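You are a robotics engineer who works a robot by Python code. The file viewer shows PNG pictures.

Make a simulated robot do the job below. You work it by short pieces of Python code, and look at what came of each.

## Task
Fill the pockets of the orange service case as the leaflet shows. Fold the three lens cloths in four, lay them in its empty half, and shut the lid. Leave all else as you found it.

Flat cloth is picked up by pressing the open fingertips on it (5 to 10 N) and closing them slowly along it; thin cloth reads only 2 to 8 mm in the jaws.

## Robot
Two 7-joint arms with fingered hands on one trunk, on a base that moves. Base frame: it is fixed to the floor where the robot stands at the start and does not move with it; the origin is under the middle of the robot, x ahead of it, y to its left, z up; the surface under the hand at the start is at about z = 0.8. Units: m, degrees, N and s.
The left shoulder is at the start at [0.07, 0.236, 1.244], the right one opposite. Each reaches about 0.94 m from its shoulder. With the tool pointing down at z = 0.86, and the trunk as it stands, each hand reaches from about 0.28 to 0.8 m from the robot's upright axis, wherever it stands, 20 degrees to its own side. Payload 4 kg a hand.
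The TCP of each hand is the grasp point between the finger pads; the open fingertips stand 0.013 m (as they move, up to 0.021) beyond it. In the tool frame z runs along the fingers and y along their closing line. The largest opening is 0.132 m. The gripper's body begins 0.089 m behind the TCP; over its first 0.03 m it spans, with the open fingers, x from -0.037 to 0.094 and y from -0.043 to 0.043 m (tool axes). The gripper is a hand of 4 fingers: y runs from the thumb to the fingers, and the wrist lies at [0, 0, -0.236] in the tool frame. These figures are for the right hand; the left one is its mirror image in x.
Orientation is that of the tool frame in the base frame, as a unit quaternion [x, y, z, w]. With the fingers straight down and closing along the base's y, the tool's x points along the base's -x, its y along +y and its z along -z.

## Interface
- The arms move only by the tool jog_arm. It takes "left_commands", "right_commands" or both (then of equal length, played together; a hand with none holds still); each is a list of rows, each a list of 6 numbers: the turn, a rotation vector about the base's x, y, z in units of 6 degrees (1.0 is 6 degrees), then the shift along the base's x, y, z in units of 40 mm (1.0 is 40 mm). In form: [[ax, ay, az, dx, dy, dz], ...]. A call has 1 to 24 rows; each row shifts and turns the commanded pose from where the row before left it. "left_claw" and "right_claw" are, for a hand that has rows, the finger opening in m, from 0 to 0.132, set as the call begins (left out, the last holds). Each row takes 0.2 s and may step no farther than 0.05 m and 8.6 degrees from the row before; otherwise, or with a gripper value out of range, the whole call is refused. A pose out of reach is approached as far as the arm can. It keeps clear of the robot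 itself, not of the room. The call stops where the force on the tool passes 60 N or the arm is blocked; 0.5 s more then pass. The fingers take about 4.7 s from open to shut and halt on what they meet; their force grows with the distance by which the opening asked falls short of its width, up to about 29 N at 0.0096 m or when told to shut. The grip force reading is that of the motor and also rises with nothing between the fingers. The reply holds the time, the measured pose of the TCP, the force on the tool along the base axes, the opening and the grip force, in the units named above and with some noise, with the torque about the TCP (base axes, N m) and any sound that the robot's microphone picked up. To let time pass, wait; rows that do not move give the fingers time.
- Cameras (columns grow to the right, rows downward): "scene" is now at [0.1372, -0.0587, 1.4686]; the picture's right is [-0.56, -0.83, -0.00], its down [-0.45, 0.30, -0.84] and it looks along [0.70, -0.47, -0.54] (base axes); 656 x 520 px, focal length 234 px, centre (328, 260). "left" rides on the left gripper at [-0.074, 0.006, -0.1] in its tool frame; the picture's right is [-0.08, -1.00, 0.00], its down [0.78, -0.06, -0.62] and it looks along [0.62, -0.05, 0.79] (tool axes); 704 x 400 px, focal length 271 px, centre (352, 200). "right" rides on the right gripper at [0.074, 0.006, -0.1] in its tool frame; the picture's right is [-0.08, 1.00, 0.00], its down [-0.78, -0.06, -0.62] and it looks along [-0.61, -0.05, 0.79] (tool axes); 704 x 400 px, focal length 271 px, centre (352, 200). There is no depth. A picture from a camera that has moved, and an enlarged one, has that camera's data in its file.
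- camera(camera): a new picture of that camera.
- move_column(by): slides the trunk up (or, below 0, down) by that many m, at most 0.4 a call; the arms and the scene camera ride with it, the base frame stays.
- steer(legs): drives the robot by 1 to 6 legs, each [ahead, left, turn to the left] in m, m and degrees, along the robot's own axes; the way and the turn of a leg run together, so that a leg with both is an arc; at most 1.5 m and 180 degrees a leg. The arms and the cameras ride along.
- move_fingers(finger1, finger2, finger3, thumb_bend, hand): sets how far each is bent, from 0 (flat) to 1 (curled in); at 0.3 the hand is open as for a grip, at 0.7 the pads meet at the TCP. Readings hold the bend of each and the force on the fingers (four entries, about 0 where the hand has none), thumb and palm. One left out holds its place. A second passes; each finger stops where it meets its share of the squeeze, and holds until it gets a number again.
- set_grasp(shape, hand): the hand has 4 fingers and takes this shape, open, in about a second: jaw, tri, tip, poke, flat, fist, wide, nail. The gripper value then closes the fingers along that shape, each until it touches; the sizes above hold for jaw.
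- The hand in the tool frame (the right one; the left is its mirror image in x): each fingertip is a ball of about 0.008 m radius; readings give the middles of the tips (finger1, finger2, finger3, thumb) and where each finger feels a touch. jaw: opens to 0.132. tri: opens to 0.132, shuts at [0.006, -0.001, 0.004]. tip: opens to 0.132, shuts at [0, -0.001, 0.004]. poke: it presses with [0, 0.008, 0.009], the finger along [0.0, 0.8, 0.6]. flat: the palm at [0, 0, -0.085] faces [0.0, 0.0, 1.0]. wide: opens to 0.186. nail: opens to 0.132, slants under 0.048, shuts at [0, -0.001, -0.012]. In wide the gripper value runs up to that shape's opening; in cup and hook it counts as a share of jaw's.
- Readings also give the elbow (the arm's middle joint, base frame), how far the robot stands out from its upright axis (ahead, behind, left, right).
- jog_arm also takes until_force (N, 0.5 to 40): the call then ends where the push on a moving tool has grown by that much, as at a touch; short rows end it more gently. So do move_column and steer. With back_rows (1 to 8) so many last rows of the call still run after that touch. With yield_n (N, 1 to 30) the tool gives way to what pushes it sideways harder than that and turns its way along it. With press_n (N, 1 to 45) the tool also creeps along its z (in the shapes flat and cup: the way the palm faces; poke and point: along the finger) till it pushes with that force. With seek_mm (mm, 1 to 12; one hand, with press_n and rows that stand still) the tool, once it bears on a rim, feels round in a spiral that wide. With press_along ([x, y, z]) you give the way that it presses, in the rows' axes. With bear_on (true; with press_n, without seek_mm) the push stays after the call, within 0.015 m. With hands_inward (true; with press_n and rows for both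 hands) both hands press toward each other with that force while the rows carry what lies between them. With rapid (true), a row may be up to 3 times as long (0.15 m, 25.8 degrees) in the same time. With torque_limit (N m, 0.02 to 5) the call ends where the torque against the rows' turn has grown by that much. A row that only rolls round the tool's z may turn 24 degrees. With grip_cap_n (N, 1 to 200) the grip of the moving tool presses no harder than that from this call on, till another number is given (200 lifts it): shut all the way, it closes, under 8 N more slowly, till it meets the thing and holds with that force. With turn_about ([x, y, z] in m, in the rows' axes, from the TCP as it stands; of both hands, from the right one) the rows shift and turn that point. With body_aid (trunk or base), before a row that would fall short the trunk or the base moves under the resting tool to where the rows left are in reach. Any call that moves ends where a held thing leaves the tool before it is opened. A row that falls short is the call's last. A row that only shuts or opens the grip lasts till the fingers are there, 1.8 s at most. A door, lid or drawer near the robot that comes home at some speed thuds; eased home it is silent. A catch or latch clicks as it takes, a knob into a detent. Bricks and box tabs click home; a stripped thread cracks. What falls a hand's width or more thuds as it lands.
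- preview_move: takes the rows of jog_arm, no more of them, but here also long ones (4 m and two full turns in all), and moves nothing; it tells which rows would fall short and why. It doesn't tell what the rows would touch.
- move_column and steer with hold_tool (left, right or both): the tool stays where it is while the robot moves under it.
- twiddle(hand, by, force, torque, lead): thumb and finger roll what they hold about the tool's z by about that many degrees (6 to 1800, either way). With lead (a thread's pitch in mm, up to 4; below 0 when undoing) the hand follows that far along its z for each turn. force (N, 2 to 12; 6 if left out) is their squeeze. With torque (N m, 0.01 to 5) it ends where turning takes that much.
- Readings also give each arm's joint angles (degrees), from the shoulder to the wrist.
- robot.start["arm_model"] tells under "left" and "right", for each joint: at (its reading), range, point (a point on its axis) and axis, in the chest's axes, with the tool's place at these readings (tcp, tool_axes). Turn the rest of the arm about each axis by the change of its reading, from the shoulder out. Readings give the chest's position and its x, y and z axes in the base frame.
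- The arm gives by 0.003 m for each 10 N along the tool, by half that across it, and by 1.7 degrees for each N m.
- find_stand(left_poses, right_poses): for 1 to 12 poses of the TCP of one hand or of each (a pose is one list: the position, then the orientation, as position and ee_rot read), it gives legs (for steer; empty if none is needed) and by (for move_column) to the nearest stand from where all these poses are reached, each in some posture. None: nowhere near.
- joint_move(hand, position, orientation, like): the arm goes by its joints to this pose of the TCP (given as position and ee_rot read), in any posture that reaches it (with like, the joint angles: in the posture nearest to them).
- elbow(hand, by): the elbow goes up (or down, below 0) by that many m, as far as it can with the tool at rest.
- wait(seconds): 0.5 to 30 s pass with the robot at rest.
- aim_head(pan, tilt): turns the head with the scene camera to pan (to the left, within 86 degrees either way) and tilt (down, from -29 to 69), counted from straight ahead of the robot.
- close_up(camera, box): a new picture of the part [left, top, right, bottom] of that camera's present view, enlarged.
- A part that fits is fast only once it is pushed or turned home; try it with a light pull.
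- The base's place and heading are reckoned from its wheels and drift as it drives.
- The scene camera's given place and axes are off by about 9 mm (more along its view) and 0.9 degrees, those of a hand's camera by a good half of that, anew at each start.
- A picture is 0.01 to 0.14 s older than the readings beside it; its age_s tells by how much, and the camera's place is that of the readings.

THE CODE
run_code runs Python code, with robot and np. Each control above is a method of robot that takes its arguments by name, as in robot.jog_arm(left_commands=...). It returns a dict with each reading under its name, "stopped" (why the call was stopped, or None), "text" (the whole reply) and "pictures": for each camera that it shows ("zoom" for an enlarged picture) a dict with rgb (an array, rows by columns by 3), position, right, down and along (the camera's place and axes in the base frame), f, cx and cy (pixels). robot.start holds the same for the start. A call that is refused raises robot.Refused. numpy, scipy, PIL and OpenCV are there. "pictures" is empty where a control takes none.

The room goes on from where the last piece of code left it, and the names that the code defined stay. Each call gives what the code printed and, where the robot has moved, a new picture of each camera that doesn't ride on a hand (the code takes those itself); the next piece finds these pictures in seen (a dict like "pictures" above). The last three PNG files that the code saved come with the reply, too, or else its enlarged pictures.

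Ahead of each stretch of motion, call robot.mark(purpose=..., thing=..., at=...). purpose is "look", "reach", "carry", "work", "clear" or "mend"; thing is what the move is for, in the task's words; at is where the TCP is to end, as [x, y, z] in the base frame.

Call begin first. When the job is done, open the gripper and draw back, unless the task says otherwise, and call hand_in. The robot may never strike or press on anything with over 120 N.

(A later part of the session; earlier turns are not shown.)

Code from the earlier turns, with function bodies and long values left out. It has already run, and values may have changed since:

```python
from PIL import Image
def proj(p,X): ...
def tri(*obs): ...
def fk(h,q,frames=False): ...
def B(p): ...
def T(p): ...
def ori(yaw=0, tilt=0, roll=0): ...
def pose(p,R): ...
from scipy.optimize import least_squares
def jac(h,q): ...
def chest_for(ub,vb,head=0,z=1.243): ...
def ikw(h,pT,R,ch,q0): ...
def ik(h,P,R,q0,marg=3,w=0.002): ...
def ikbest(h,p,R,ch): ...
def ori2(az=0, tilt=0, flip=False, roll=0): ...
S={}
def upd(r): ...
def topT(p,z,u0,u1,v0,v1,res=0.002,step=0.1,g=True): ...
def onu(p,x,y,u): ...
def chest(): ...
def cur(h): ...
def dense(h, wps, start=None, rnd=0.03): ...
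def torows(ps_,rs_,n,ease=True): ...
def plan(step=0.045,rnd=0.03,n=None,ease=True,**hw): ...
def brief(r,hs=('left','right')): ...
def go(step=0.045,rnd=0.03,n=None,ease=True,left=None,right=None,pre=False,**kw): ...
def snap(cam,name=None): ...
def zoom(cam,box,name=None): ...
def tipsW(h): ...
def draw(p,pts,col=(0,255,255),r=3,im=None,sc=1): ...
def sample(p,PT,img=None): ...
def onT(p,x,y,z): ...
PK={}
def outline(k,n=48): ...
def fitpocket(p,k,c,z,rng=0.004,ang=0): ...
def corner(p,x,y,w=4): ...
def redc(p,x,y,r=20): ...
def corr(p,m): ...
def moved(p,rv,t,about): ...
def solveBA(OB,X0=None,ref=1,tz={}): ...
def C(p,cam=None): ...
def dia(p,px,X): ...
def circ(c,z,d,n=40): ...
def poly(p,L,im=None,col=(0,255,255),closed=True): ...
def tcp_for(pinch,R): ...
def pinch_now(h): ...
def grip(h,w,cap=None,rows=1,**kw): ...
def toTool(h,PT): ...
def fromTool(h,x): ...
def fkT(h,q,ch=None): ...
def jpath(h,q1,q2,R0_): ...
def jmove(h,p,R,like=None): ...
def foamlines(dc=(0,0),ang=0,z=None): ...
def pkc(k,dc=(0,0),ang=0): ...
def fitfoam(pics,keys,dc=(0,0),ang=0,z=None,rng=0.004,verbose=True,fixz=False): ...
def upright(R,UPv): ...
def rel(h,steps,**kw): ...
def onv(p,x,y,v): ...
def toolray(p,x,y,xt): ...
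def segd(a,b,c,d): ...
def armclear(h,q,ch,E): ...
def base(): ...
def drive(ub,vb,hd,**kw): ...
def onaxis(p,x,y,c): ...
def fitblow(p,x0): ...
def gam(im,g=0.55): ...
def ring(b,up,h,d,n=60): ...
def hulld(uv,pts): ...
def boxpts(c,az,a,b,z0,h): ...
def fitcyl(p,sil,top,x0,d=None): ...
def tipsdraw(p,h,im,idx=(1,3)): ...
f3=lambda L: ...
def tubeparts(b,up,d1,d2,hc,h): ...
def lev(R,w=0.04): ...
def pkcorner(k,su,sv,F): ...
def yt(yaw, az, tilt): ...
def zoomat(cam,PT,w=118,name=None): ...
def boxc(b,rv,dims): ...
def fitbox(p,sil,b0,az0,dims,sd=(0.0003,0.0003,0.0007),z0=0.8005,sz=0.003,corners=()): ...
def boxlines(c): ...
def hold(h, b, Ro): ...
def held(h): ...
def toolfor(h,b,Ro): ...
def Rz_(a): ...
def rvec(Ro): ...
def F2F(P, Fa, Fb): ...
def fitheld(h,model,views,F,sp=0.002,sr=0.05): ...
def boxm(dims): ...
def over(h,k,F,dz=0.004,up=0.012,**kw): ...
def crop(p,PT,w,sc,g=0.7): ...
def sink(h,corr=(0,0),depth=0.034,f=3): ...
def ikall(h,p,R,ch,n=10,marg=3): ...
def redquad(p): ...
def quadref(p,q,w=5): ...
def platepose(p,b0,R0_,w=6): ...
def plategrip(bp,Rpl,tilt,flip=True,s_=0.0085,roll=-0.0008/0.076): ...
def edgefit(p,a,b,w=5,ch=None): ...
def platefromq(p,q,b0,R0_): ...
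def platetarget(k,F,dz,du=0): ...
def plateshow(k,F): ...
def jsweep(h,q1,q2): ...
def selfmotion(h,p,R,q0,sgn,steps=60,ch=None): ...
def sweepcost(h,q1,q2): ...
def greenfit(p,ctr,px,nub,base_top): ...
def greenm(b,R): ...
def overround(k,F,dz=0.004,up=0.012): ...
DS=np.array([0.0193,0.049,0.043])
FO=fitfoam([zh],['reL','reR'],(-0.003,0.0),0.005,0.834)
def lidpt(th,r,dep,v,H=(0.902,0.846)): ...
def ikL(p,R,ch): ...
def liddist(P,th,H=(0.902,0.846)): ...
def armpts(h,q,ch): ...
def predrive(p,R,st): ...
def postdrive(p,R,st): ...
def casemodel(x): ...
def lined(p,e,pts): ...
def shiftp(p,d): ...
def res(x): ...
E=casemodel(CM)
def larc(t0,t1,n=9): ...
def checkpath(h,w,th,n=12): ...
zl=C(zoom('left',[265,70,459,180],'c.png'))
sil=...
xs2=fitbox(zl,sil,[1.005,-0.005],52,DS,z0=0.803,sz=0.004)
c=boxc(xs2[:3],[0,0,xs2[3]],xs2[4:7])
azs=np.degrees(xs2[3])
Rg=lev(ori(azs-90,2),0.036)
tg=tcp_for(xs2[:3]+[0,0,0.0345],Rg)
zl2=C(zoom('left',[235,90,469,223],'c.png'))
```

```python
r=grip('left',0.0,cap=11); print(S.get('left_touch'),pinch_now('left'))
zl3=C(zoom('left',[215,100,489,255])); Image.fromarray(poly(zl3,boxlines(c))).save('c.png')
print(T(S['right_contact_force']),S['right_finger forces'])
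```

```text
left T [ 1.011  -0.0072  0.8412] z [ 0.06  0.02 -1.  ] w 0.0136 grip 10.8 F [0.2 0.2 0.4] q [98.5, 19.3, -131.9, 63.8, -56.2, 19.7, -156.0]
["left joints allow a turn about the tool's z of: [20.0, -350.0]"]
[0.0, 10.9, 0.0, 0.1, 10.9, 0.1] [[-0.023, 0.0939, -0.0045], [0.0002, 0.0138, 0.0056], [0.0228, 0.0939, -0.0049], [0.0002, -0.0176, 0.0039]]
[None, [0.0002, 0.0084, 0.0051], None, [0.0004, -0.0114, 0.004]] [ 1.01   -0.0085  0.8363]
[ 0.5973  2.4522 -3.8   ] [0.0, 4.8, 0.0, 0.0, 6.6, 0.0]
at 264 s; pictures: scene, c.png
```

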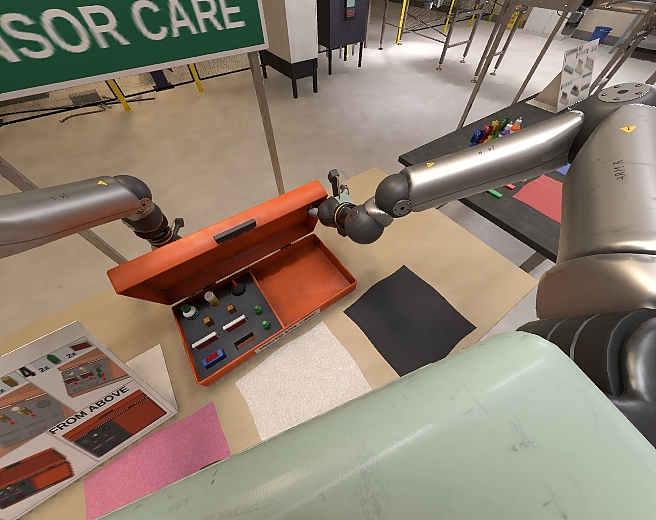

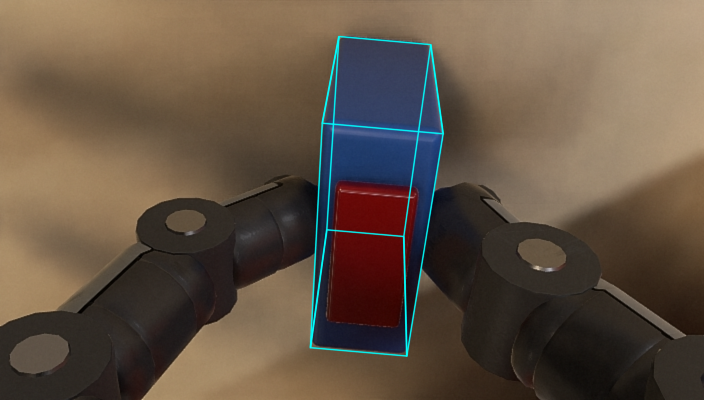

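```python
hold('left',xs2[:3],Rz_(azs))
Fn=(np.array(FO[0])+[0.001,0.008],FO[1],FO[2]); print(FO,pkc('reR',*Fn[:2]),PK['reR'])
bq=np.r_[pkc('reR',*Fn[:2]),Fn[2]+0.045]
tq,Rq=toolfor('left',bq,Rz_(180+np.degrees(Fn[1]))); print(tq,T(Rq[:,2]),T(Rq[:,1]))
p0,R0_=cur('left')
w1=[(p0+[0,0,0.07],R0_),(np.array([1.01,-0.005,0.99]),yt(-36,-30,12)),(np.array([1.005,0.0,1.09]),yt(-28,-25,25)),(np.array([0.975,0.0,1.17]),yt(-18,-22,37))]
w2=[(np.array([0.90,-0.005,1.175]),yt(0,-20,42)),(np.array([0.83,-0.01,1.16]),yt(18,-20,46))]
w3=[(np.array([0.78,-0.025,1.07]),yt(45,-20,36)),(np.array([0.73,-0.04,0.96]),yt(75,-20,17)),(tq,Rq)]
checkpath('left',w1+w2+w3,68,20)
go(left=w1+w2+w3,pre=True)
```

```text
(array([-0.0027, -0.0009]), np.float64(0.008797468947451492), np.float64(0.8330528704645258)) [ 0.702  -0.0482] {'c': array([ 0.7035, -0.0546]), 'a': np.float64(0.022562666569170203), 'b': np.float64(0.05229215461181567)}
[ 0.7012 -0.0485  0.9176] [-0.055   0.0352 -0.9979] [-0.9984 -0.0127  0.0546]
[ 1.011 -0.007  0.841] [  98   19 -132   63  -56   20 -156] 0.0 fore 0.082 hand 0.075 pts 0.016 umax 1.097
[ 1.011 -0.007  0.897] [ 104   20 -131   67  -60   22 -156] 0.0 fore 0.118 hand 0.096 pts 0.037 umax 1.097
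[ 1.01  -0.006  0.954] [ 111   27 -128   76  -61   19 -153] 0.0 fore 0.15 hand 0.111 pts 0.057 umax 1.094
[ 1.009 -0.004  1.01 ] [ 117   34 -125   85  -61   15 -148] 0.0 fore 0.177 hand 0.122 pts 0.075 umax 1.087
[ 1.006 -0.001  1.067] [ 123   39 -122   94  -61   10 -141] 0.0 fore 0.207 hand 0.13 pts 0.092 umax 1.076
[0.994 0.    1.119] [ 128   45 -119  102  -63    5 -133] 0.0 fore 0.237 hand 0.142 pts 0.107 umax 1.054
[ 0.972 -0.     1.164] [ 133   49 -116  111  -65   -1 -122] 0.0 fore 0.264 hand 0.159 pts 0.129 umax 1.02
[ 0.935 -0.003  1.173] [ 136   51 -114  121  -67   -5 -106] 0.0 fore 0.272 hand 0.153 pts 0.103 umax 0.968
[ 0.896 -0.005  1.173] [ 138   53 -113  130  -70   -8  -88] 0.0 fore 0.282 hand 0.151 pts 0.063 umax 0.915
[ 0.858 -0.008  1.166] [ 140   53 -112  139  -72  -10  -70] 0.0 fore 0.286 hand 0.153 pts 0.046 umax 0.867
[ 0.827 -0.011  1.152] [129  52 -98 141 -81 -10 -56] 0.016 fore 0.286 hand 0.151 pts 0.04 umax 0.836
[ 0.809 -0.016  1.122] [ 127   48 -100  141  -81  -10  -43] 0.023 fore 0.27 hand 0.131 pts 0.037 umax 0.817
[ 0.792 -0.021  1.092] [ 123   45 -100  141  -81  -10  -32] 0.027 fore 0.252 hand 0.108 pts 0.017 umax 0.8
[ 0.776 -0.026  1.061] [ 119   42 -101  141  -81  -11  -20] 0.027 fore 0.233 hand 0.089 pts 0.036 umax 0.796
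[ 0.762 -0.03   1.031] [ 116   39 -103  141  -81  -11   -8] 0.021 fore 0.217 hand 0.082 pts 0.039 umax 0.795
[ 0.749 -0.034  1.001] [ 112   37 -103  141  -81  -11    1] 0.014 fore 0.203 hand 0.087 pts 0.021 umax 0.792
[ 0.735 -0.039  0.971] [ 107   37 -103  141  -81  -12   10] 0.005 fore 0.19 hand 0.103 pts 0.036 umax 0.789
[ 0.723 -0.042  0.95 ] [ 104   35 -104  138  -80   -8   15] 0.0 fore 0.176 hand 0.113 pts 0.049 umax 0.786
[ 0.712 -0.045  0.934] [ 102   33 -104  133  -79   -2   17] 0.0 fore 0.154 hand 0.112 pts 0.061 umax 0.783
[ 0.701 -0.049  0.918] [  99   32 -105  127  -79    4   19] 0.0 fore 0.129 hand 0.104 pts 0.075 umax 0.779
26 rows; left hand would fall short: row 14, 15, 16, 17 (row 14: joint 4, 5 at its end (1 is at the shoulder); short by 0.027 m and 7.0 degrees; another posture of the arm reaches the last pose; with body_aid the robot looks for a place from which the rows are in reach)
left fingertips at the last pose, as now bent (base frame): [[0.575, -0.226, 0.93], [0.639, -0.28, 0.924], [0.556, -0.268, 0.93], [0.668, -0.293, 0.927]]
at 264 s; pictures: scene
```

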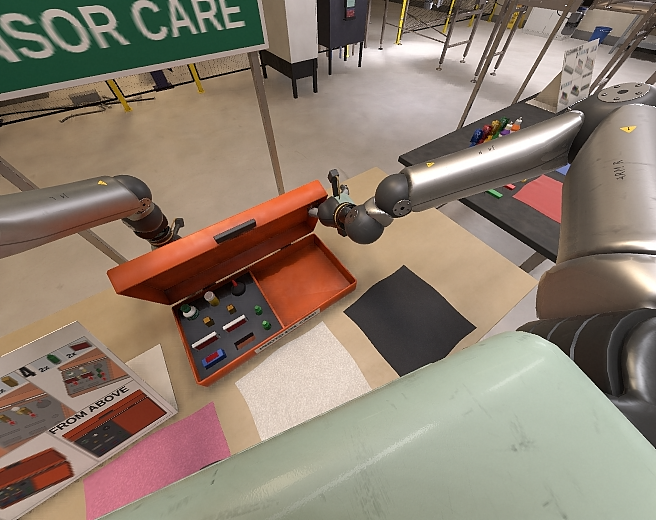

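```python
w1=[(p0+[0,0,0.07],R0_),(np.array([1.01,-0.005,0.99]),yt(-36,-30,12)),(np.array([1.005,0.0,1.09]),yt(-28,-25,25)),(np.array([0.98,-0.005,1.175]),yt(-18,-25,36))]
w2=[(np.array([0.92,-0.015,1.18]),yt(0,-25,38))]
w3=[(np.array([0.86,-0.025,1.155]),yt(18,-25,37)),(np.array([0.815,-0.035,1.04]),yt(45,-25,23)),(np.array([0.745,-0.045,0.95]),yt(75,-20,8)),(tq,Rq)]
checkpath('left',w1+w2+w3,101.7,20)
go(left=w1+w2+w3,pre=True)
```

```text
[ 1.011 -0.007  0.841] [  98   19 -132   63  -56   20 -156] 0.0 fore 0.002 hand 0.0 pts 0.0 umax 1.097
[ 1.011 -0.007  0.895] [ 104   20 -131   67  -60   22 -156] 0.0 fore 0.055 hand 0.0 pts 0.0 umax 1.097
[ 1.011 -0.006  0.949] [ 110   26 -128   75  -61   20 -153] 0.0 fore 0.104 hand 0.0 pts 0.0 umax 1.095
[ 1.009 -0.004  1.003] [ 116   33 -125   84  -60   16 -149] 0.0 fore 0.149 hand 0.014 pts 0.0 umax 1.089
[ 1.007 -0.002  1.058] [ 122   39 -122   92  -61   11 -142] 0.0 fore 0.196 hand 0.062 pts 0.014 umax 1.078
[ 0.999 -0.001  1.111] [ 127   43 -119  100  -62    6 -135] 0.0 fore 0.242 hand 0.107 pts 0.026 umax 1.061
[ 0.983 -0.004  1.16 ] [ 132   47 -116  107  -64    3 -126] 0.0 fore 0.286 hand 0.151 pts 0.072 umax 1.035
[ 0.957 -0.009  1.177] [ 134   50 -114  113  -66    1 -113] 0.0 fore 0.308 hand 0.171 pts 0.081 umax 0.996
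[ 0.925 -0.014  1.178] [ 136   51 -112  120  -68   -1  -98] 0.0 fore 0.322 hand 0.182 pts 0.079 umax 0.95
[ 0.894 -0.019  1.169] [ 136   51 -111  126  -69   -2  -83] 0.0 fore 0.331 hand 0.189 pts 0.087 umax 0.917
[ 0.865 -0.024  1.154] [ 136   51 -110  132  -70   -2  -68] 0.0 fore 0.337 hand 0.196 pts 0.099 umax 0.888
[ 0.848 -0.028  1.124] [ 134   48 -111  134  -71   -3  -56] 0.0 fore 0.325 hand 0.188 pts 0.101 umax 0.873
[ 0.834 -0.031  1.088] [ 130   46 -112  134  -70   -3  -45] 0.0 fore 0.306 hand 0.178 pts 0.108 umax 0.862
[ 0.82  -0.034  1.053] [ 126   44 -113  134  -69   -3  -36] 0.0 fore 0.287 hand 0.173 pts 0.111 umax 0.848
[ 0.802 -0.037  1.024] [ 123   41 -114  133  -69   -3  -26] 0.0 fore 0.277 hand 0.179 pts 0.109 umax 0.842
[ 0.783 -0.04   0.999] [ 120   38 -114  133  -69   -2  -15] 0.0 fore 0.27 hand 0.188 pts 0.112 umax 0.833
[ 0.763 -0.042  0.973] [ 117   36 -115  133  -69   -2   -5] 0.0 fore 0.263 hand 0.197 pts 0.116 umax 0.822
[ 0.743 -0.045  0.95 ] [ 114   33 -115  131  -69    0    4] 0.0 fore 0.257 hand 0.205 pts 0.122 umax 0.81
[ 0.722 -0.047  0.933] [ 111   31 -115  130  -69    3   13] 0.0 fore 0.253 hand 0.215 pts 0.132 umax 0.795
[ 0.701 -0.049  0.918] [ 108   29 -115  128  -69    7   20] 0.0 fore 0.247 hand 0.225 pts 0.144 umax 0.779
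25 rows; every row is in reach
left fingertips at the last pose, as now bent (base frame): [[0.569, -0.231, 0.93], [0.635, -0.282, 0.917], [0.552, -0.274, 0.929], [0.665, -0.293, 0.917]]
at 264 s; pictures: scene
```

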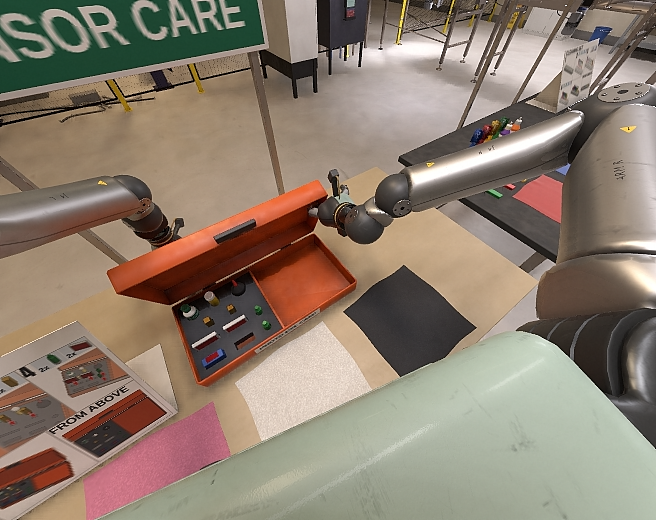

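```python
robot.mark(purpose='carry',thing='blue sensor',at=list(map(float,B(w1[-1][0]))))
r=go(left=w1,step=0.035)
print(T(S['right_contact_force']),S['left_finger forces'])
pl=C(snap('left','b.png'))
if not r['stopped'] and S['left_width']>0.01:
    arc=larc(68,101.2)
    robot.mark(purpose='work',thing='lid of the service case',at=list(map(float,B(arc[-1][0]))))
    r=go(right=arc,left=w2,step=0.014,rnd=0.0,until_force=7)
    print(S['right_finger forces'])
    pr=C(snap('right')); Image.fromarray(poly(pr,[np.array([B(a),B(b)]) for a,b in E.values()],closed=False)).save('c.png')
```

```text
left T [ 0.9804 -0.005   1.1754] z [ 0.53 -0.24 -0.81] w 0.0136 grip 11.1 F [ 0.5  0.2 -0.2] q [133.4, 48.4, -115.2, 108.0, -64.7, 2.6, -123.9]
["left joints allow a turn about the tool's z of: [50.0, -300.0]"]
[ 0.0166  1.7087 -3.6   ] [0.0, 10.9, 0.0, 0.1, 10.8, 0.0]
left T [ 0.9193 -0.0142  1.1792] z [ 0.56 -0.26 -0.79] w 0.0136 grip 11.2 F [ 0.9  0.1 -0.5] q [135.1, 52.0, -110.2, 121.8, -69.0, -1.1, -95.4]
right T [ 0.9477 -0.3997  1.0127] z [ 0.84 -0.12 -0.53] w 0.0003 grip 6.0 F [ 2.2 -0.6  3.2] q [103.7, 41.8, -118.1, 111.2, -32.7, -46.1, -133.6]
["left joints allow a turn about the tool's z of: [80.0, -270.0]", "right joints allow a turn about the tool's z of: [360.0, -60.0]"]
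[0.0, 6.8, 0.1, 0.1, 5.7, 0.1]
at 272 s; pictures: scene, b.png, c.png
```

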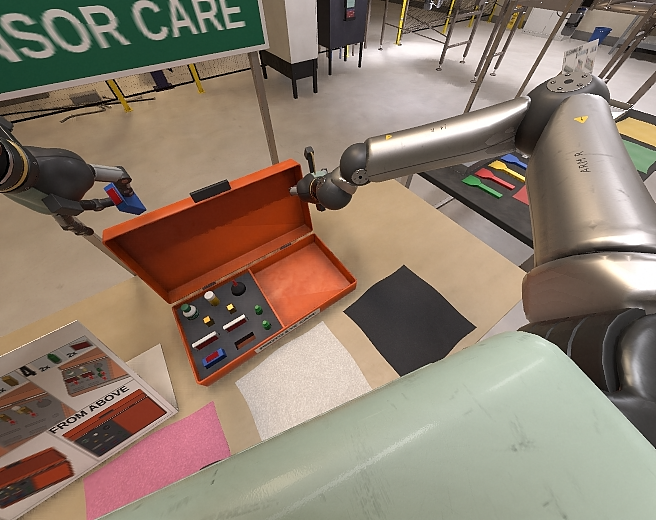

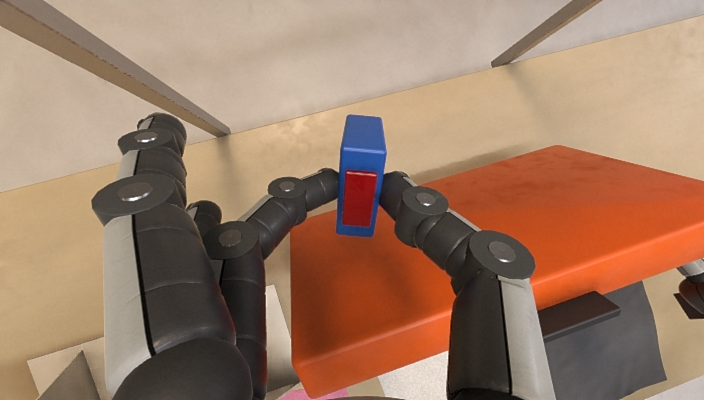

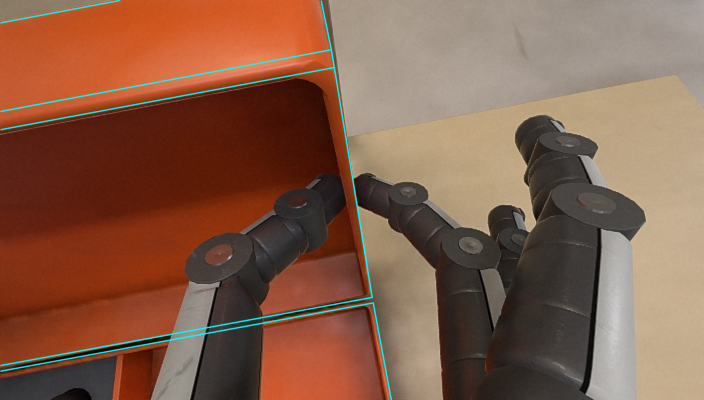

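```python
sdR=[100,26,-123,122,-60,-6,10]
for ub in (-0.08,-0.04,0.0,0.04):
  for cz in (1.17,1.25,1.32):
    ch=chest_for(ub,-0.13,0,cz); o=[]
    for p,t in (((0.39,-0.245,0.815),0),((0.45,-0.245,0.93),0),((0.61,-0.245,0.82),0),((0.61,-0.245,0.82),-20),((0.74,-0.28,0.98),10),((0.83,-0.28,0.84),10)):
        q,e,a=ikw('right',p,yt(90,0,t),ch,sdR); o.append((str(q.round().astype(int).tolist())+('' if e<0.001 else '!%.3f'%e)).replace(' ',''))
    print(ub,cz,*o)
print(S['trunk travel left (down, up)'])
```

```text
-0.08 1.17 [107,25,-121,110,-62,7,-7] [118,23,-118,99,-70,23,-16] [102,-1,-144,49,-51,43,-30] [95,-6,-144,31,-70,58,-50]!0.039 [105,-5,-144,23,-60,49,-48]!0.027 [90,-4,-144,16,-42,40,-41]!0.076
-0.08 1.25 [99,22,-126,105,-56,0,-10] [110,22,-122,99,-64,16,-15] [91,-4,-144,39,-50,40,-33] [87,-7,-144,27,-64,54,-47]!0.044 [97,-5,-144,21,-55,46,-46]!0.024 [83,-4,-144,14,-37,35,-39]!0.086
-0.08 1.32 [91,19,-130,97,-51,-3,-13] [103,20,-125,95,-58,10,-16] [78,-9,-144,19,-52,41,-41]!0.004 [80,-7,-144,23,-58,51,-44]!0.052 [91,-5,-144,18,-50,42,-44]!0.026 [77,-4,-144,13,-32,32,-38]!0.100
-0.04 1.17 [108,26,-120,118,-63,4,-1] [119,26,-115,109,-70,21,-10] [106,6,-136,65,-54,33,-27] [95,-7,-144,33,-74,59,-52]!0.022 [107,-5,-144,25,-65,51,-50]!0.009 [91,-5,-144,17,-46,41,-42]!0.052
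-0.04 1.25 [99,24,-126,112,-57,-4,-5] [111,25,-120,108,-65,12,-9] [97,3,-140,59,-48,30,-26] [87,-7,-144,28,-67,55,-48]!0.026 [99,-5,-144,23,-59,47,-47]!0.005 [83,-5,-144,15,-40,37,-40]!0.061
-0.04 1.32 [91,20,-130,105,-51,-8,-9] [104,23,-124,104,-59,6,-11] [88,0,-144,49,-43,30,-26] [80,-7,-144,24,-61,51,-46]!0.034 [92,-6,-144,20,-54,44,-45]!0.005 [77,-4,-144,13,-35,33,-38]!0.074
0.0 1.17 [108,27,-120,126,-63,1,5] [120,29,-113,118,-70,19,-3] [107,12,-129,77,-58,24,-24] [96,-7,-144,35,-78,60,-53]!0.005 [117,2,-144,50,-54,46,-35] [92,-5,-144,18,-50,43,-44]!0.030
0.0 1.25 [98,24,-125,119,-58,-8,0] [111,27,-119,116,-65,9,-3] [98,10,-133,71,-52,20,-24] [87,-8,-144,30,-71,56,-50]!0.009 [111,3,-144,53,-48,39,-30] [84,-5,-144,16,-44,38,-41]!0.038
0.0 1.32 [90,21,-130,111,-52,-13,-5] [104,25,-123,112,-60,2,-6] [90,6,-137,63,-46,20,-25] [79,-8,-144,26,-64,52,-47]!0.017 [103,3,-144,51,-45,34,-30] [78,-5,-144,14,-38,34,-39]!0.049
0.04 1.17 [108,27,-119,133,-64,-2,12] [121,30,-112,126,-70,18,4] [107,17,-125,88,-60,18,-20] [106,1,-144,62,-58,55,-30] [121,9,-136,66,-58,36,-32] [92,-6,-144,20,-54,44,-45]!0.010
0.04 1.25 [97,24,-126,126,-59,-13,6] [112,28,-118,124,-65,7,3] [99,14,-129,82,-54,13,-21] [95,-1,-144,53,-57,51,-32] [113,11,-135,67,-55,28,-30] [84,-6,-144,17,-48,40,-42]!0.016
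0.04 1.32 [89,22,-130,118,-53,-18,0] [104,26,-123,120,-61,-2,0] [91,11,-133,75,-48,12,-22] [81,-6,-144,33,-63,51,-43] [106,10,-136,65,-50,23,-29] [78,-5,-144,15,-42,35,-40]!0.026
[-0.73, 0.21]
at 272 s; pictures: none, as the robot has not moved
```

```python
S5=(0.07,-0.13,0)
pR,RR=predrive((0.43,-0.245,0.94),yt(90,0,0),S5); print(pR)
p0,R0_=cur('right')
wr=[(p0-T(R0_[:,2])*0.06,R0_),(np.array([0.78,-0.36,1.02]),yt(135,-8,32)),(pR,RR)]
NN=17
rowsL=torows(*dense('left',w3),NN+3); rowsR=[[0]*6]*3+torows(*dense('right',wr),NN)
def mx(rows): r=np.array(rows); return np.linalg.norm(r[:,3:],axis=1).max()*0.04,np.linalg.norm(r[:,:3],axis=1).max()*6
print(mx(rowsL),mx(rowsR))
print(robot.preview_move(left_commands=rowsL,right_commands=rowsR)['text'])
checkpath('right',wr,101.7,10)
```

```text
[ 0.6256 -0.2782  0.94  ]
(np.float64(0.02227592307034006), np.float64(5.457518527736999)) (np.float64(0.03760956478795576), np.float64(7.832321795239489))
every row is in reach
left fingertips at the last pose, as now bent (base frame): [[0.572, -0.237, 0.921], [0.628, -0.281, 0.913], [0.561, -0.282, 0.917], [0.659, -0.292, 0.912]]
right fingertips at the last pose, as now bent (base frame): [[0.415, -0.451, 0.937], [0.486, -0.471, 0.935], [0.441, -0.413, 0.936], [0.5, -0.48, 0.936]]
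[ 0.948 -0.4    1.013] [ 104   42 -118  111  -32  -46 -134] 0.0 fore 0.21 hand 0.073 pts 0.0 umax 0.959
[ 0.89  -0.39   1.042] [ 109   45 -116  122  -47  -47 -118] 0.0 fore 0.271 hand 0.135 pts 0.04 umax 0.9
[ 0.854 -0.381  1.035] [ 112   42 -114  125  -62  -39  -94] 0.0 fore 0.292 hand 0.163 pts 0.074 umax 0.863
[ 0.819 -0.371  1.028] [ 114   41 -112  128  -68  -30  -77] 0.0 fore 0.309 hand 0.189 pts 0.108 umax 0.827
[ 0.784 -0.361  1.02 ] [ 115   42 -110  130  -71  -21  -64] 0.0 fore 0.324 hand 0.214 pts 0.142 umax 0.805
[ 0.752 -0.345  1.005] [ 115   38 -110  132  -75  -15  -45] 0.0 fore 0.33 hand 0.234 pts 0.155 umax 0.789
[ 0.72  -0.328  0.989] [ 114   34 -109  132  -77   -9  -28] 0.0 fore 0.333 hand 0.253 pts 0.169 umax 0.772
[ 0.689 -0.312  0.973] [ 112   31 -108  133  -78   -4  -14] 0.0 fore 0.334 hand 0.271 pts 0.185 umax 0.752
[ 0.657 -0.295  0.956] [ 109   31 -107  134  -77    1   -1] 0.0 fore 0.336 hand 0.289 pts 0.204 umax 0.727
[ 0.626 -0.278  0.94 ] [ 106   32 -107  135  -75    4   11] 0.0 fore 0.339 hand 0.308 pts 0.227 umax 0.698
at 272 s; pictures: scene
```

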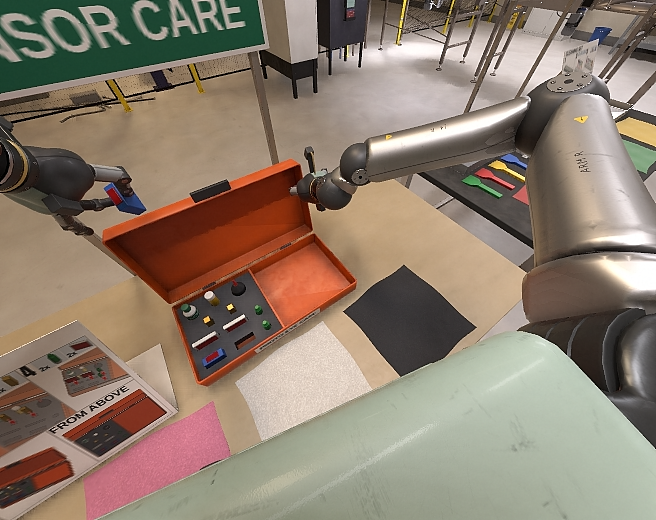

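```python
robot.mark(purpose='carry',thing='blue sensor',at=list(map(float,B(tq))))
rowsL=torows(*dense('left',w3),NN+4); rowsR=[[0]*6]*4+torows(*dense('right',wr),NN)
r=upd(robot.jog_arm(left_commands=rowsL,right_commands=rowsR,right_claw=0.04)); brief(r)
pl=C(snap('left','b.png')); pr=C(snap('right','c.png'))
zl=zoomat('left',held('left')[0]+[0,0,0.0],230,'a.png')
```

```text
left T [ 0.7006 -0.0488  0.9185] z [-0.05  0.04 -1.  ] w 0.013 grip 11.5 F [0.2 0.1 0. ] q [107.5, 29.5, -113.9, 128.0, -70.1, 6.6, 20.7]
right T [ 0.6257 -0.2777  0.94  ] z [-0.  0. -1.] w 0.0397 grip 0.1 F [ 0.2  0.2 -0.1] q [110.9, 29.6, -112.0, 135.1, -69.2, 4.9, 13.1]
["left joints allow a turn about the tool's z of: [190.0, -150.0]", "right joints allow a turn about the tool's z of: [160.0, -180.0]"]
at 277 s; pictures: scene, b.png, c.png, a.png
```

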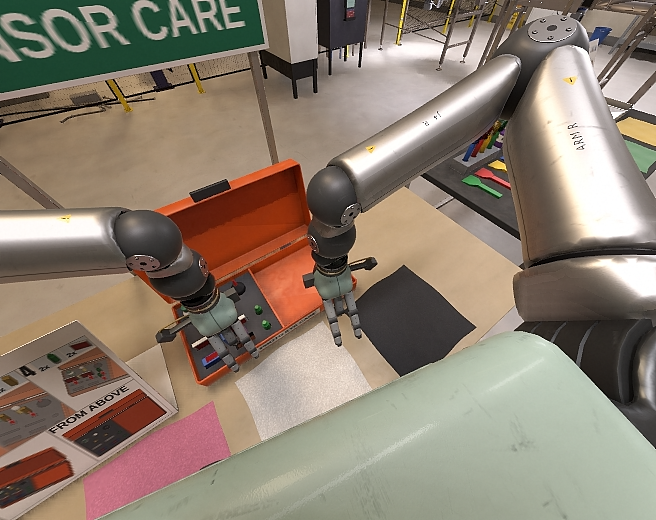

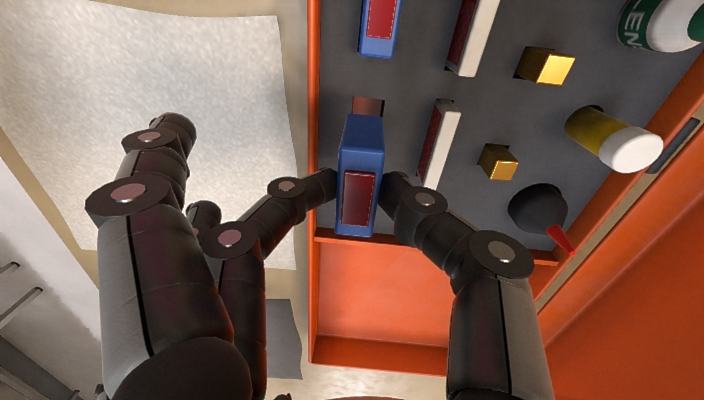

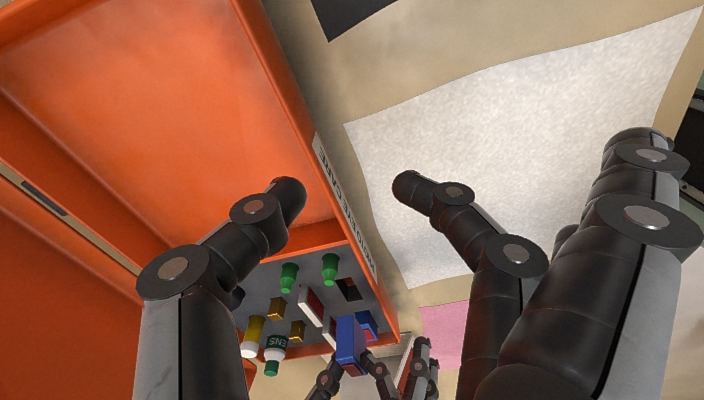

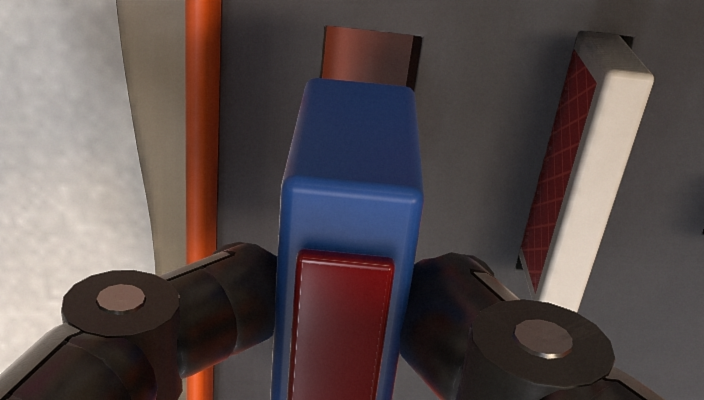

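```python
for zz in (0.829,0.833,0.837):
    a=onT(zl,324,25.5,zz); b=onT(zl,423,35.5,zz); print(zz,a,b,np.linalg.norm(a-b),(a+b)/2)
b_,R_=held('left'); ch_=boxc(b_,rvec(R_),xs2[4:7])
zb=C(zoom('left',[300,0,620,182]))
im=poly(zl,foamlines(*Fn)); im=poly(zl,boxlines(ch_),im,(255,255,0)); Image.fromarray(im).save('a.png')
im=poly(zb,foamlines(*Fn),gam(zb['rgb'],0.6)); Image.fromarray(im).save('b.png')
zr=zoomat('right',[0.702,-0.048,0.85],150); im=poly(zr,foamlines(*Fn),gam(zr['rgb'],0.6)); im=poly(zr,boxlines(ch_),im,(255,255,0)); Image.fromarray(im).save('c.png')
```

```text
0.829 [ 0.6917 -0.0288  0.829 ] [ 0.7146 -0.0287  0.829 ] 0.02287030491271663 [ 0.7032 -0.0288  0.829 ]
0.833 [ 0.6918 -0.0278  0.833 ] [ 0.7142 -0.0277  0.833 ] 0.022406433186080224 [ 0.703  -0.0277  0.833 ]
0.837 [ 0.6919 -0.0267  0.837 ] [ 0.7138 -0.0267  0.837 ] 0.021942561459443927 [ 0.7029 -0.0267  0.837 ]
at 277 s; pictures: a.png, b.png, c.png
```

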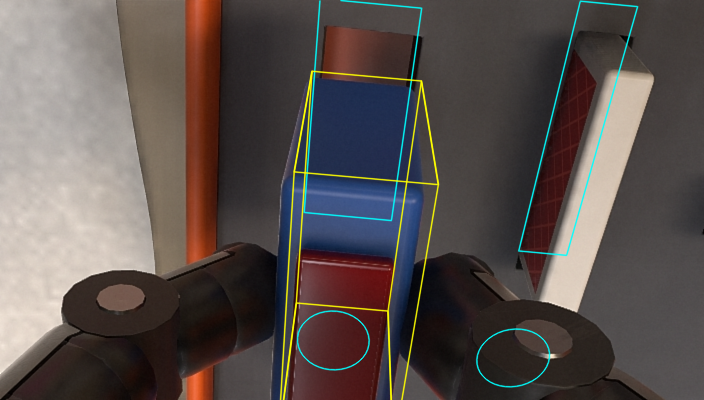

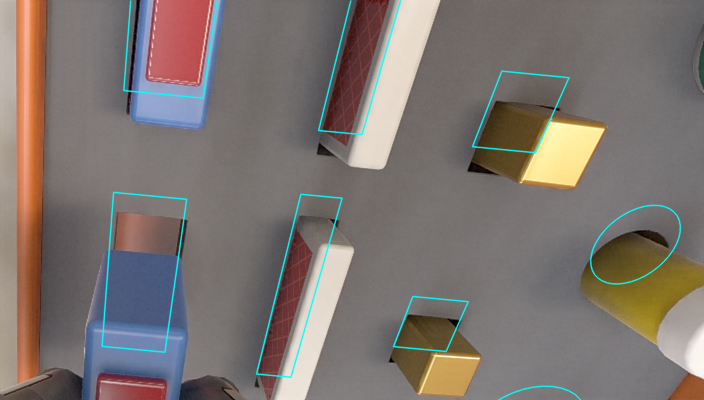

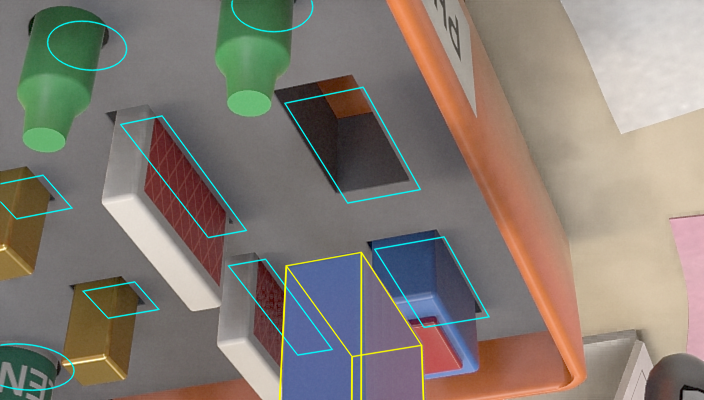

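```python
def pcorner(k,su,sv,x):
    m=PK[k]; ang=x[2]; Rz=np.array([[np.cos(ang),-np.sin(ang)],[np.sin(ang),np.cos(ang)]])
    return B(np.r_[pkc(k,x[:2],ang)+Rz@[su*m['a']/2,sv*m['b']/2],x[3]])
print(list(PK))
zh=C(zoom('left',[240,105,480,241],'c.png'))
Image.fromarray(gam(zb['rgb'],0.6)).save('b.png')
```

```text
['bot', 'tube', 'blow', 'g1', 'g2', 'sqL', 'sqR', 'slL', 'slR', 'reL', 'reR']
at 277 s; pictures: c.png, b.png
```

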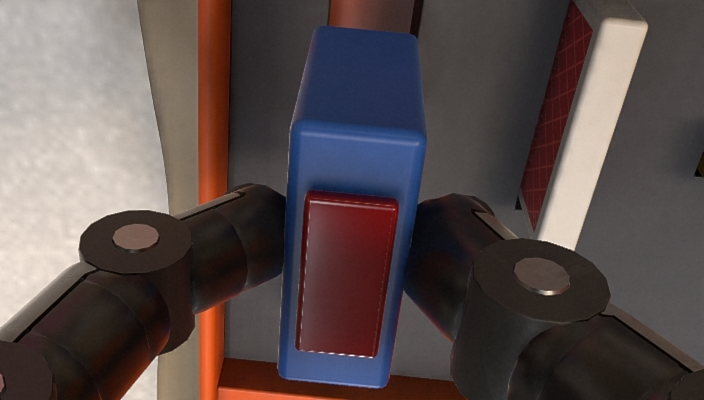

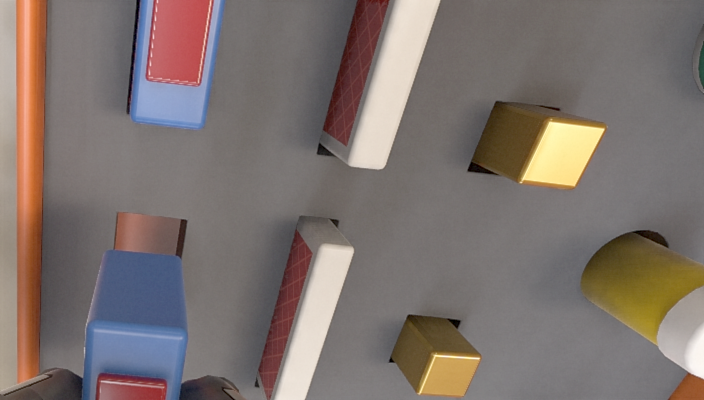

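```python
CO=[(zl,'reR',-1,1,(324,25.5)),(zl,'reR',1,1,(423,35.5)),(zl,'slR',1,1,(634,36.5)),(zl,'slR',-1,-1,(515.5,268.5)),(zb,'reL',-1,-1,(126,113.5)),(zb,'slL',-1,-1,(317,154)),(zb,'sqL',-1,-1,(467,171)),(zb,'sqL',1,1,(560,107.5)),(zb,'sqR',1,1,(461,320)),(zb,'sqR',-1,-1,(388.5,362))]
s=least_squares(lambda x:np.concatenate([proj(p,pcorner(k,a,b,x))[0]-np.array(uv) for p,k,a,b,uv in CO]),[0,0,0.008,0.833],x_scale=0.001)
F2=(s.x[:2].copy(),s.x[2],s.x[3]); print(F2,np.degrees(F2[1]),s.fun.round(1),pkc('reR',*F2[:2]))
sil=[(325,26),(368,29.5),(408,33),(421,65),(425,110),(426,150),(419,195),(401,300),(390,370),(375,388),(335,384),(290,379),(277,362),(280,290),(287,180),(290,130),(300,85),(311,42)]
b2,R2=fitheld('left',boxm(xs2[4:7]),[(zh,F2,{0:sil},1.0)],F2)
ch_=boxc(b2,rvec(R2),xs2[4:7]); Image.fromarray(poly(zh,boxlines(ch_),poly(zh,foamlines(*F2)),(255,255,0))).save('c.png')
print(R2.round(3))
```

```text
(array([-0.0005,  0.0006]), np.float64(-0.00039935454844830314), np.float64(0.8320362682664951)) -0.02288133015544053 [-0.2 -0.7  0.  -0.3 -0.4 -0.5  0.3  1.5  1.4  0.3 -0.2  0.2 -0.8  0.4 -0.2 -0.8  0.5 -0.  -0.1  0.5] [ 0.703 -0.054]
held [ 0.7004 -0.0494  0.8788] was [ 0.7014 -0.0483  0.879 ] rot [   1.7    0.8 -179.5] [-0.7  0.1  0.6 -0.8 -0.6  0.4  0.8  0.2  0.8 -0.1 -0.  -0.4  0.3  1.3  0.3  0.  -0.3 -0.7 -0.8 -0.6 -0.1  0.1 -0.4 -0.1]
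[[-1.     0.009 -0.018]
 [-0.009 -1.    -0.01 ]
 [-0.019 -0.009  1.   ]]
at 277 s; pictures: c.png
```

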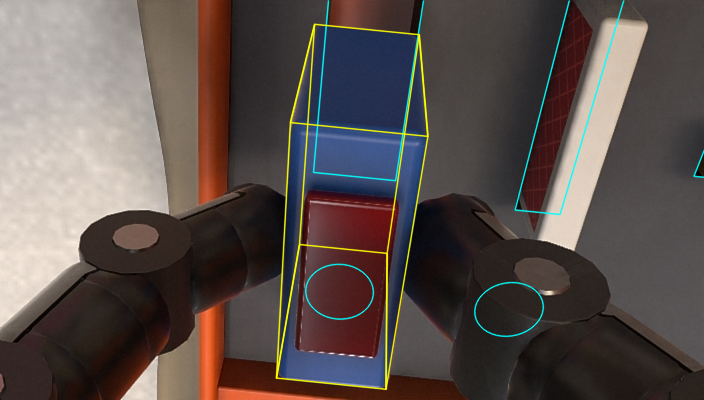

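```python
tg,Rq=toolfor('left',np.r_[pkc('reR',*F2[:2]),F2[2]+0.004],Rz_(180+np.degrees(F2[1])))
robot.mark(purpose='carry',thing='blue sensor',at=list(map(float,B(tg-[0,0,0.02]))))
r=go(left=[(tg+[0,0,0.014],Rq),(tg,Rq)],step=0.014,rnd=0.008); b_,R_=held('left'); print(b_)
zh=C(zoom('left',[220,75,540,257]))
ch_=boxc(b_,rvec(R_),xs2[4:7]); Image.fromarray(poly(zh,boxlines(ch_),poly(zh,foamlines(*F2),gam(zh['rgb'],0.7)),(255,255,0))).save('c.png')
zr=zoomat('right',[0.702,-0.048,0.85],130); Image.fromarray(gam(zr['rgb'],0.6)).save('b.png')
```

```text
left T [ 0.704  -0.0525  0.8752] z [-0.07  0.03 -1.  ] w 0.013 grip 11.1 F [ 0.   0.2 -0.4] q [101.9, 28.7, -116.5, 123.9, -67.4, 1.7, 16.4]
["left joints allow a turn about the tool's z of: [190.0, -160.0]"]
[ 0.7031 -0.0536  0.8355]
at 279 s; pictures: scene, c.png, b.png
```

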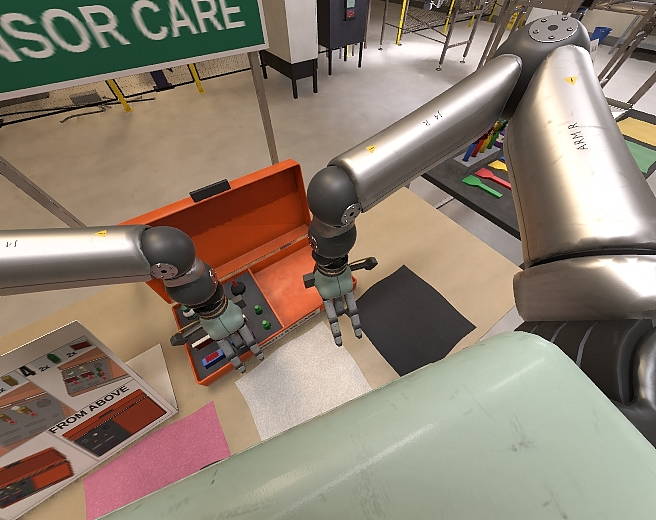

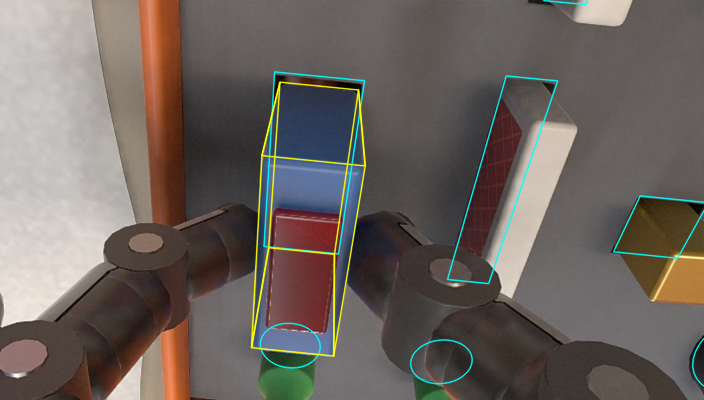

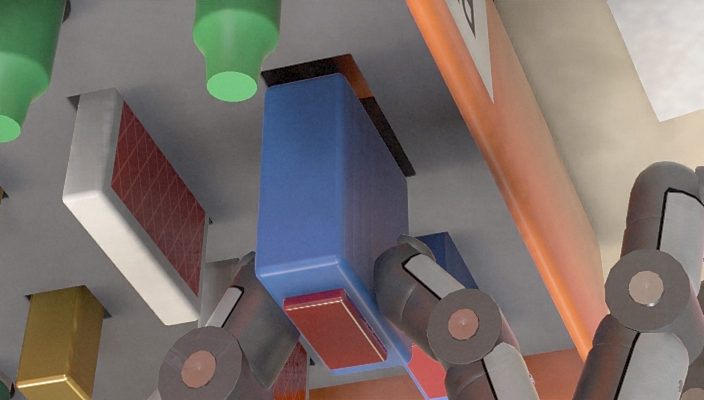

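```python
d=sink('left',(0,-0.0002),0.019,2.5); print(S['left_finger forces'],S.get('left_touch'))
zr=zoomat('right',[0.71,-0.048,0.85],130); Image.fromarray(gam(zr['rgb'],0.6)).save('b.png')
```

```text
left T [ 0.7037 -0.0533  0.8567] z [-0.07  0.03 -1.  ] w 0.013 grip 11.7 F [ 0.1 -0.1 -0.1] q [99.6, 28.1, -117.6, 122.5, -66.4, -0.6, 15.4]
["left joints allow a turn about the tool's z of: [190.0, -160.0]"]
sank 0.0185 base z [ 0.7028 -0.0545  0.817 ]
[0.0, 10.2, 0.1, 0.1, 10.2, 0.0] [None, [0.0002, 0.0097, 0.0055], None, [-0.0005, -0.0101, 0.0046]]
at 280 s; pictures: scene, b.png
```

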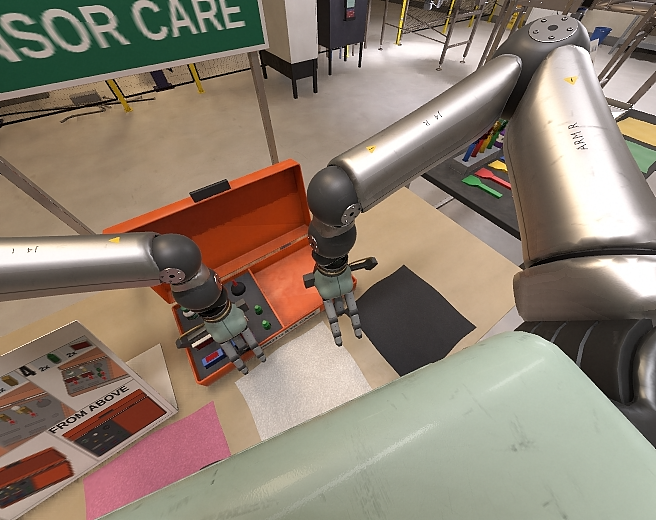

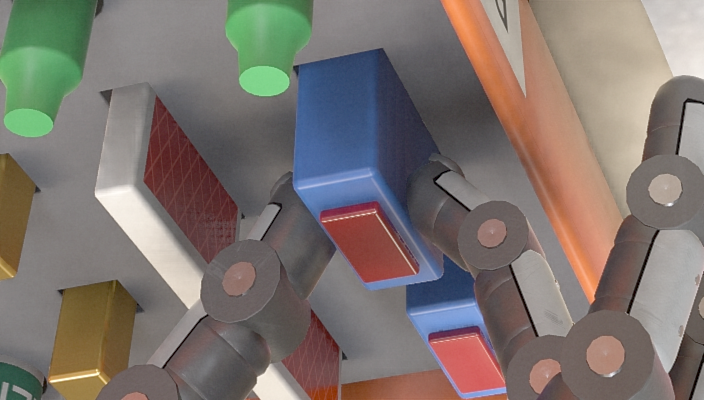

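```python
robot.mark(purpose='clear',thing='blue sensor',at=list(map(float,B(cur('left')[0]+[0,0,0.07]))))
r=grip('left',0.022)
zr=zoomat('right',[0.71,-0.03,0.85],130); Image.fromarray(gam(zr['rgb'],0.6)).save('b.png')
zh=C(zoom('left',[200,40,560,245]))
c1=boxc(np.r_[pkc('reR',*F2[:2]),F2[2]-0.027],[0,0,0],xs2[4:7]); Image.fromarray(poly(zh,boxlines(c1),gam(zh['rgb'],0.7))).save('c.png')
```

```text
left T [ 0.7044 -0.0536  0.8563] z [-0.07  0.03 -1.  ] w 0.0215 grip 0.0 F [-0.1  0.3  0.3] q [100.1, 27.7, -118.5, 122.3, -65.6, -0.4, 15.4]
["left joints allow a turn about the tool's z of: [190.0, -160.0]"]
[0.1, 0.1, 0.0, 0.0, 0.1, 0.0] [[-0.0229, 0.1017, -0.0117], [-0.0008, 0.0193, 0.0049], [0.0233, 0.1003, -0.0098], [0.0, -0.021, 0.004]]
at 282 s; pictures: scene, b.png, c.png
```

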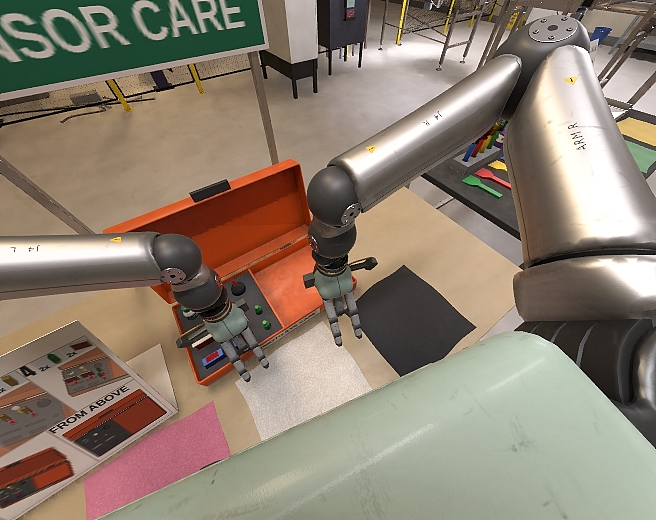

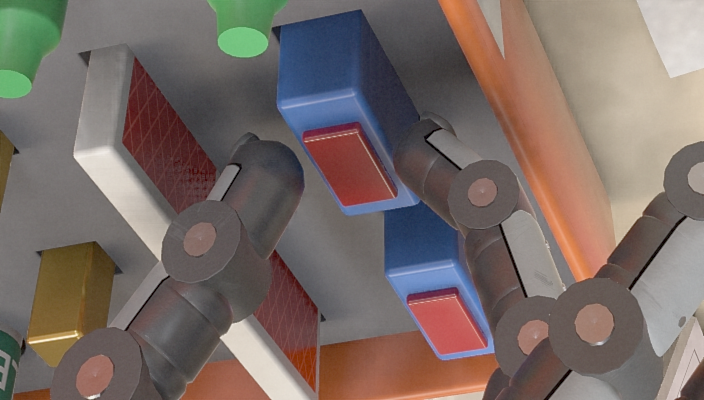

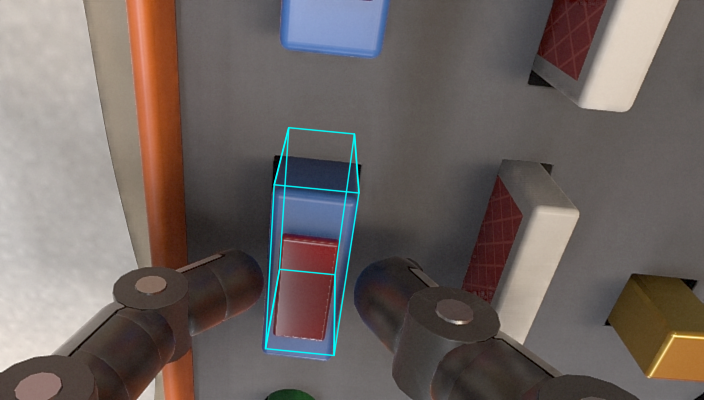

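```python
pL,RL=predrive((0.43,-0.02,0.94),yt(90,0,0),S5); p0,R0_=cur('left'); print(pL)
r=go(left=[(p0+[0,0,0.04],R0_),(pL,RL)],step=0.025,rnd=0.012)
pl=C(snap('left','b.png'))
robot.mark(purpose='reach',thing='white lens cloth',at=list(map(float,B((0.43,-0.02,0.94)))))
r=drive(*S5)
r=upd(robot.aim_head(pan=0,tilt=50))
ps=C(snap('scene','a.png')); pl=C(snap('left','b.png')); pr=C(snap('right','c.png'))
```

```text
[ 0.6789 -0.0596  0.94  ]
left T [ 0.6782 -0.0595  0.9401] z [ 0.  0. -1.] w 0.0215 grip 0.0 F [0.5 0.2 0.5] q [110.7, 28.3, -111.5, 134.9, -69.4, 4.9, 14.0]
["left joints allow a turn about the tool's z of: [180.0, -160.0]"]
leg [-0.226 -0.076 13.7  ] -> [ 0.068 -0.129 -0.2  ]
left T [ 0.4256 -0.0203  0.9407] z [ 0.  0. -1.] w 0.0215 grip 0.1 F [0.2 0.2 0.3] q [110.7, 28.4, -111.5, 134.9, -69.4, 4.9, 14.0]
right T [ 0.4246 -0.2457  0.9408] z [-0.  0. -1.] w 0.0397 grip 0.2 F [-0.2  0.2  0.2] q [111.0, 29.7, -112.0, 135.3, -69.2, 5.0, 13.1]
at 287 s; pictures: scene, a.png, b.png, c.png
```

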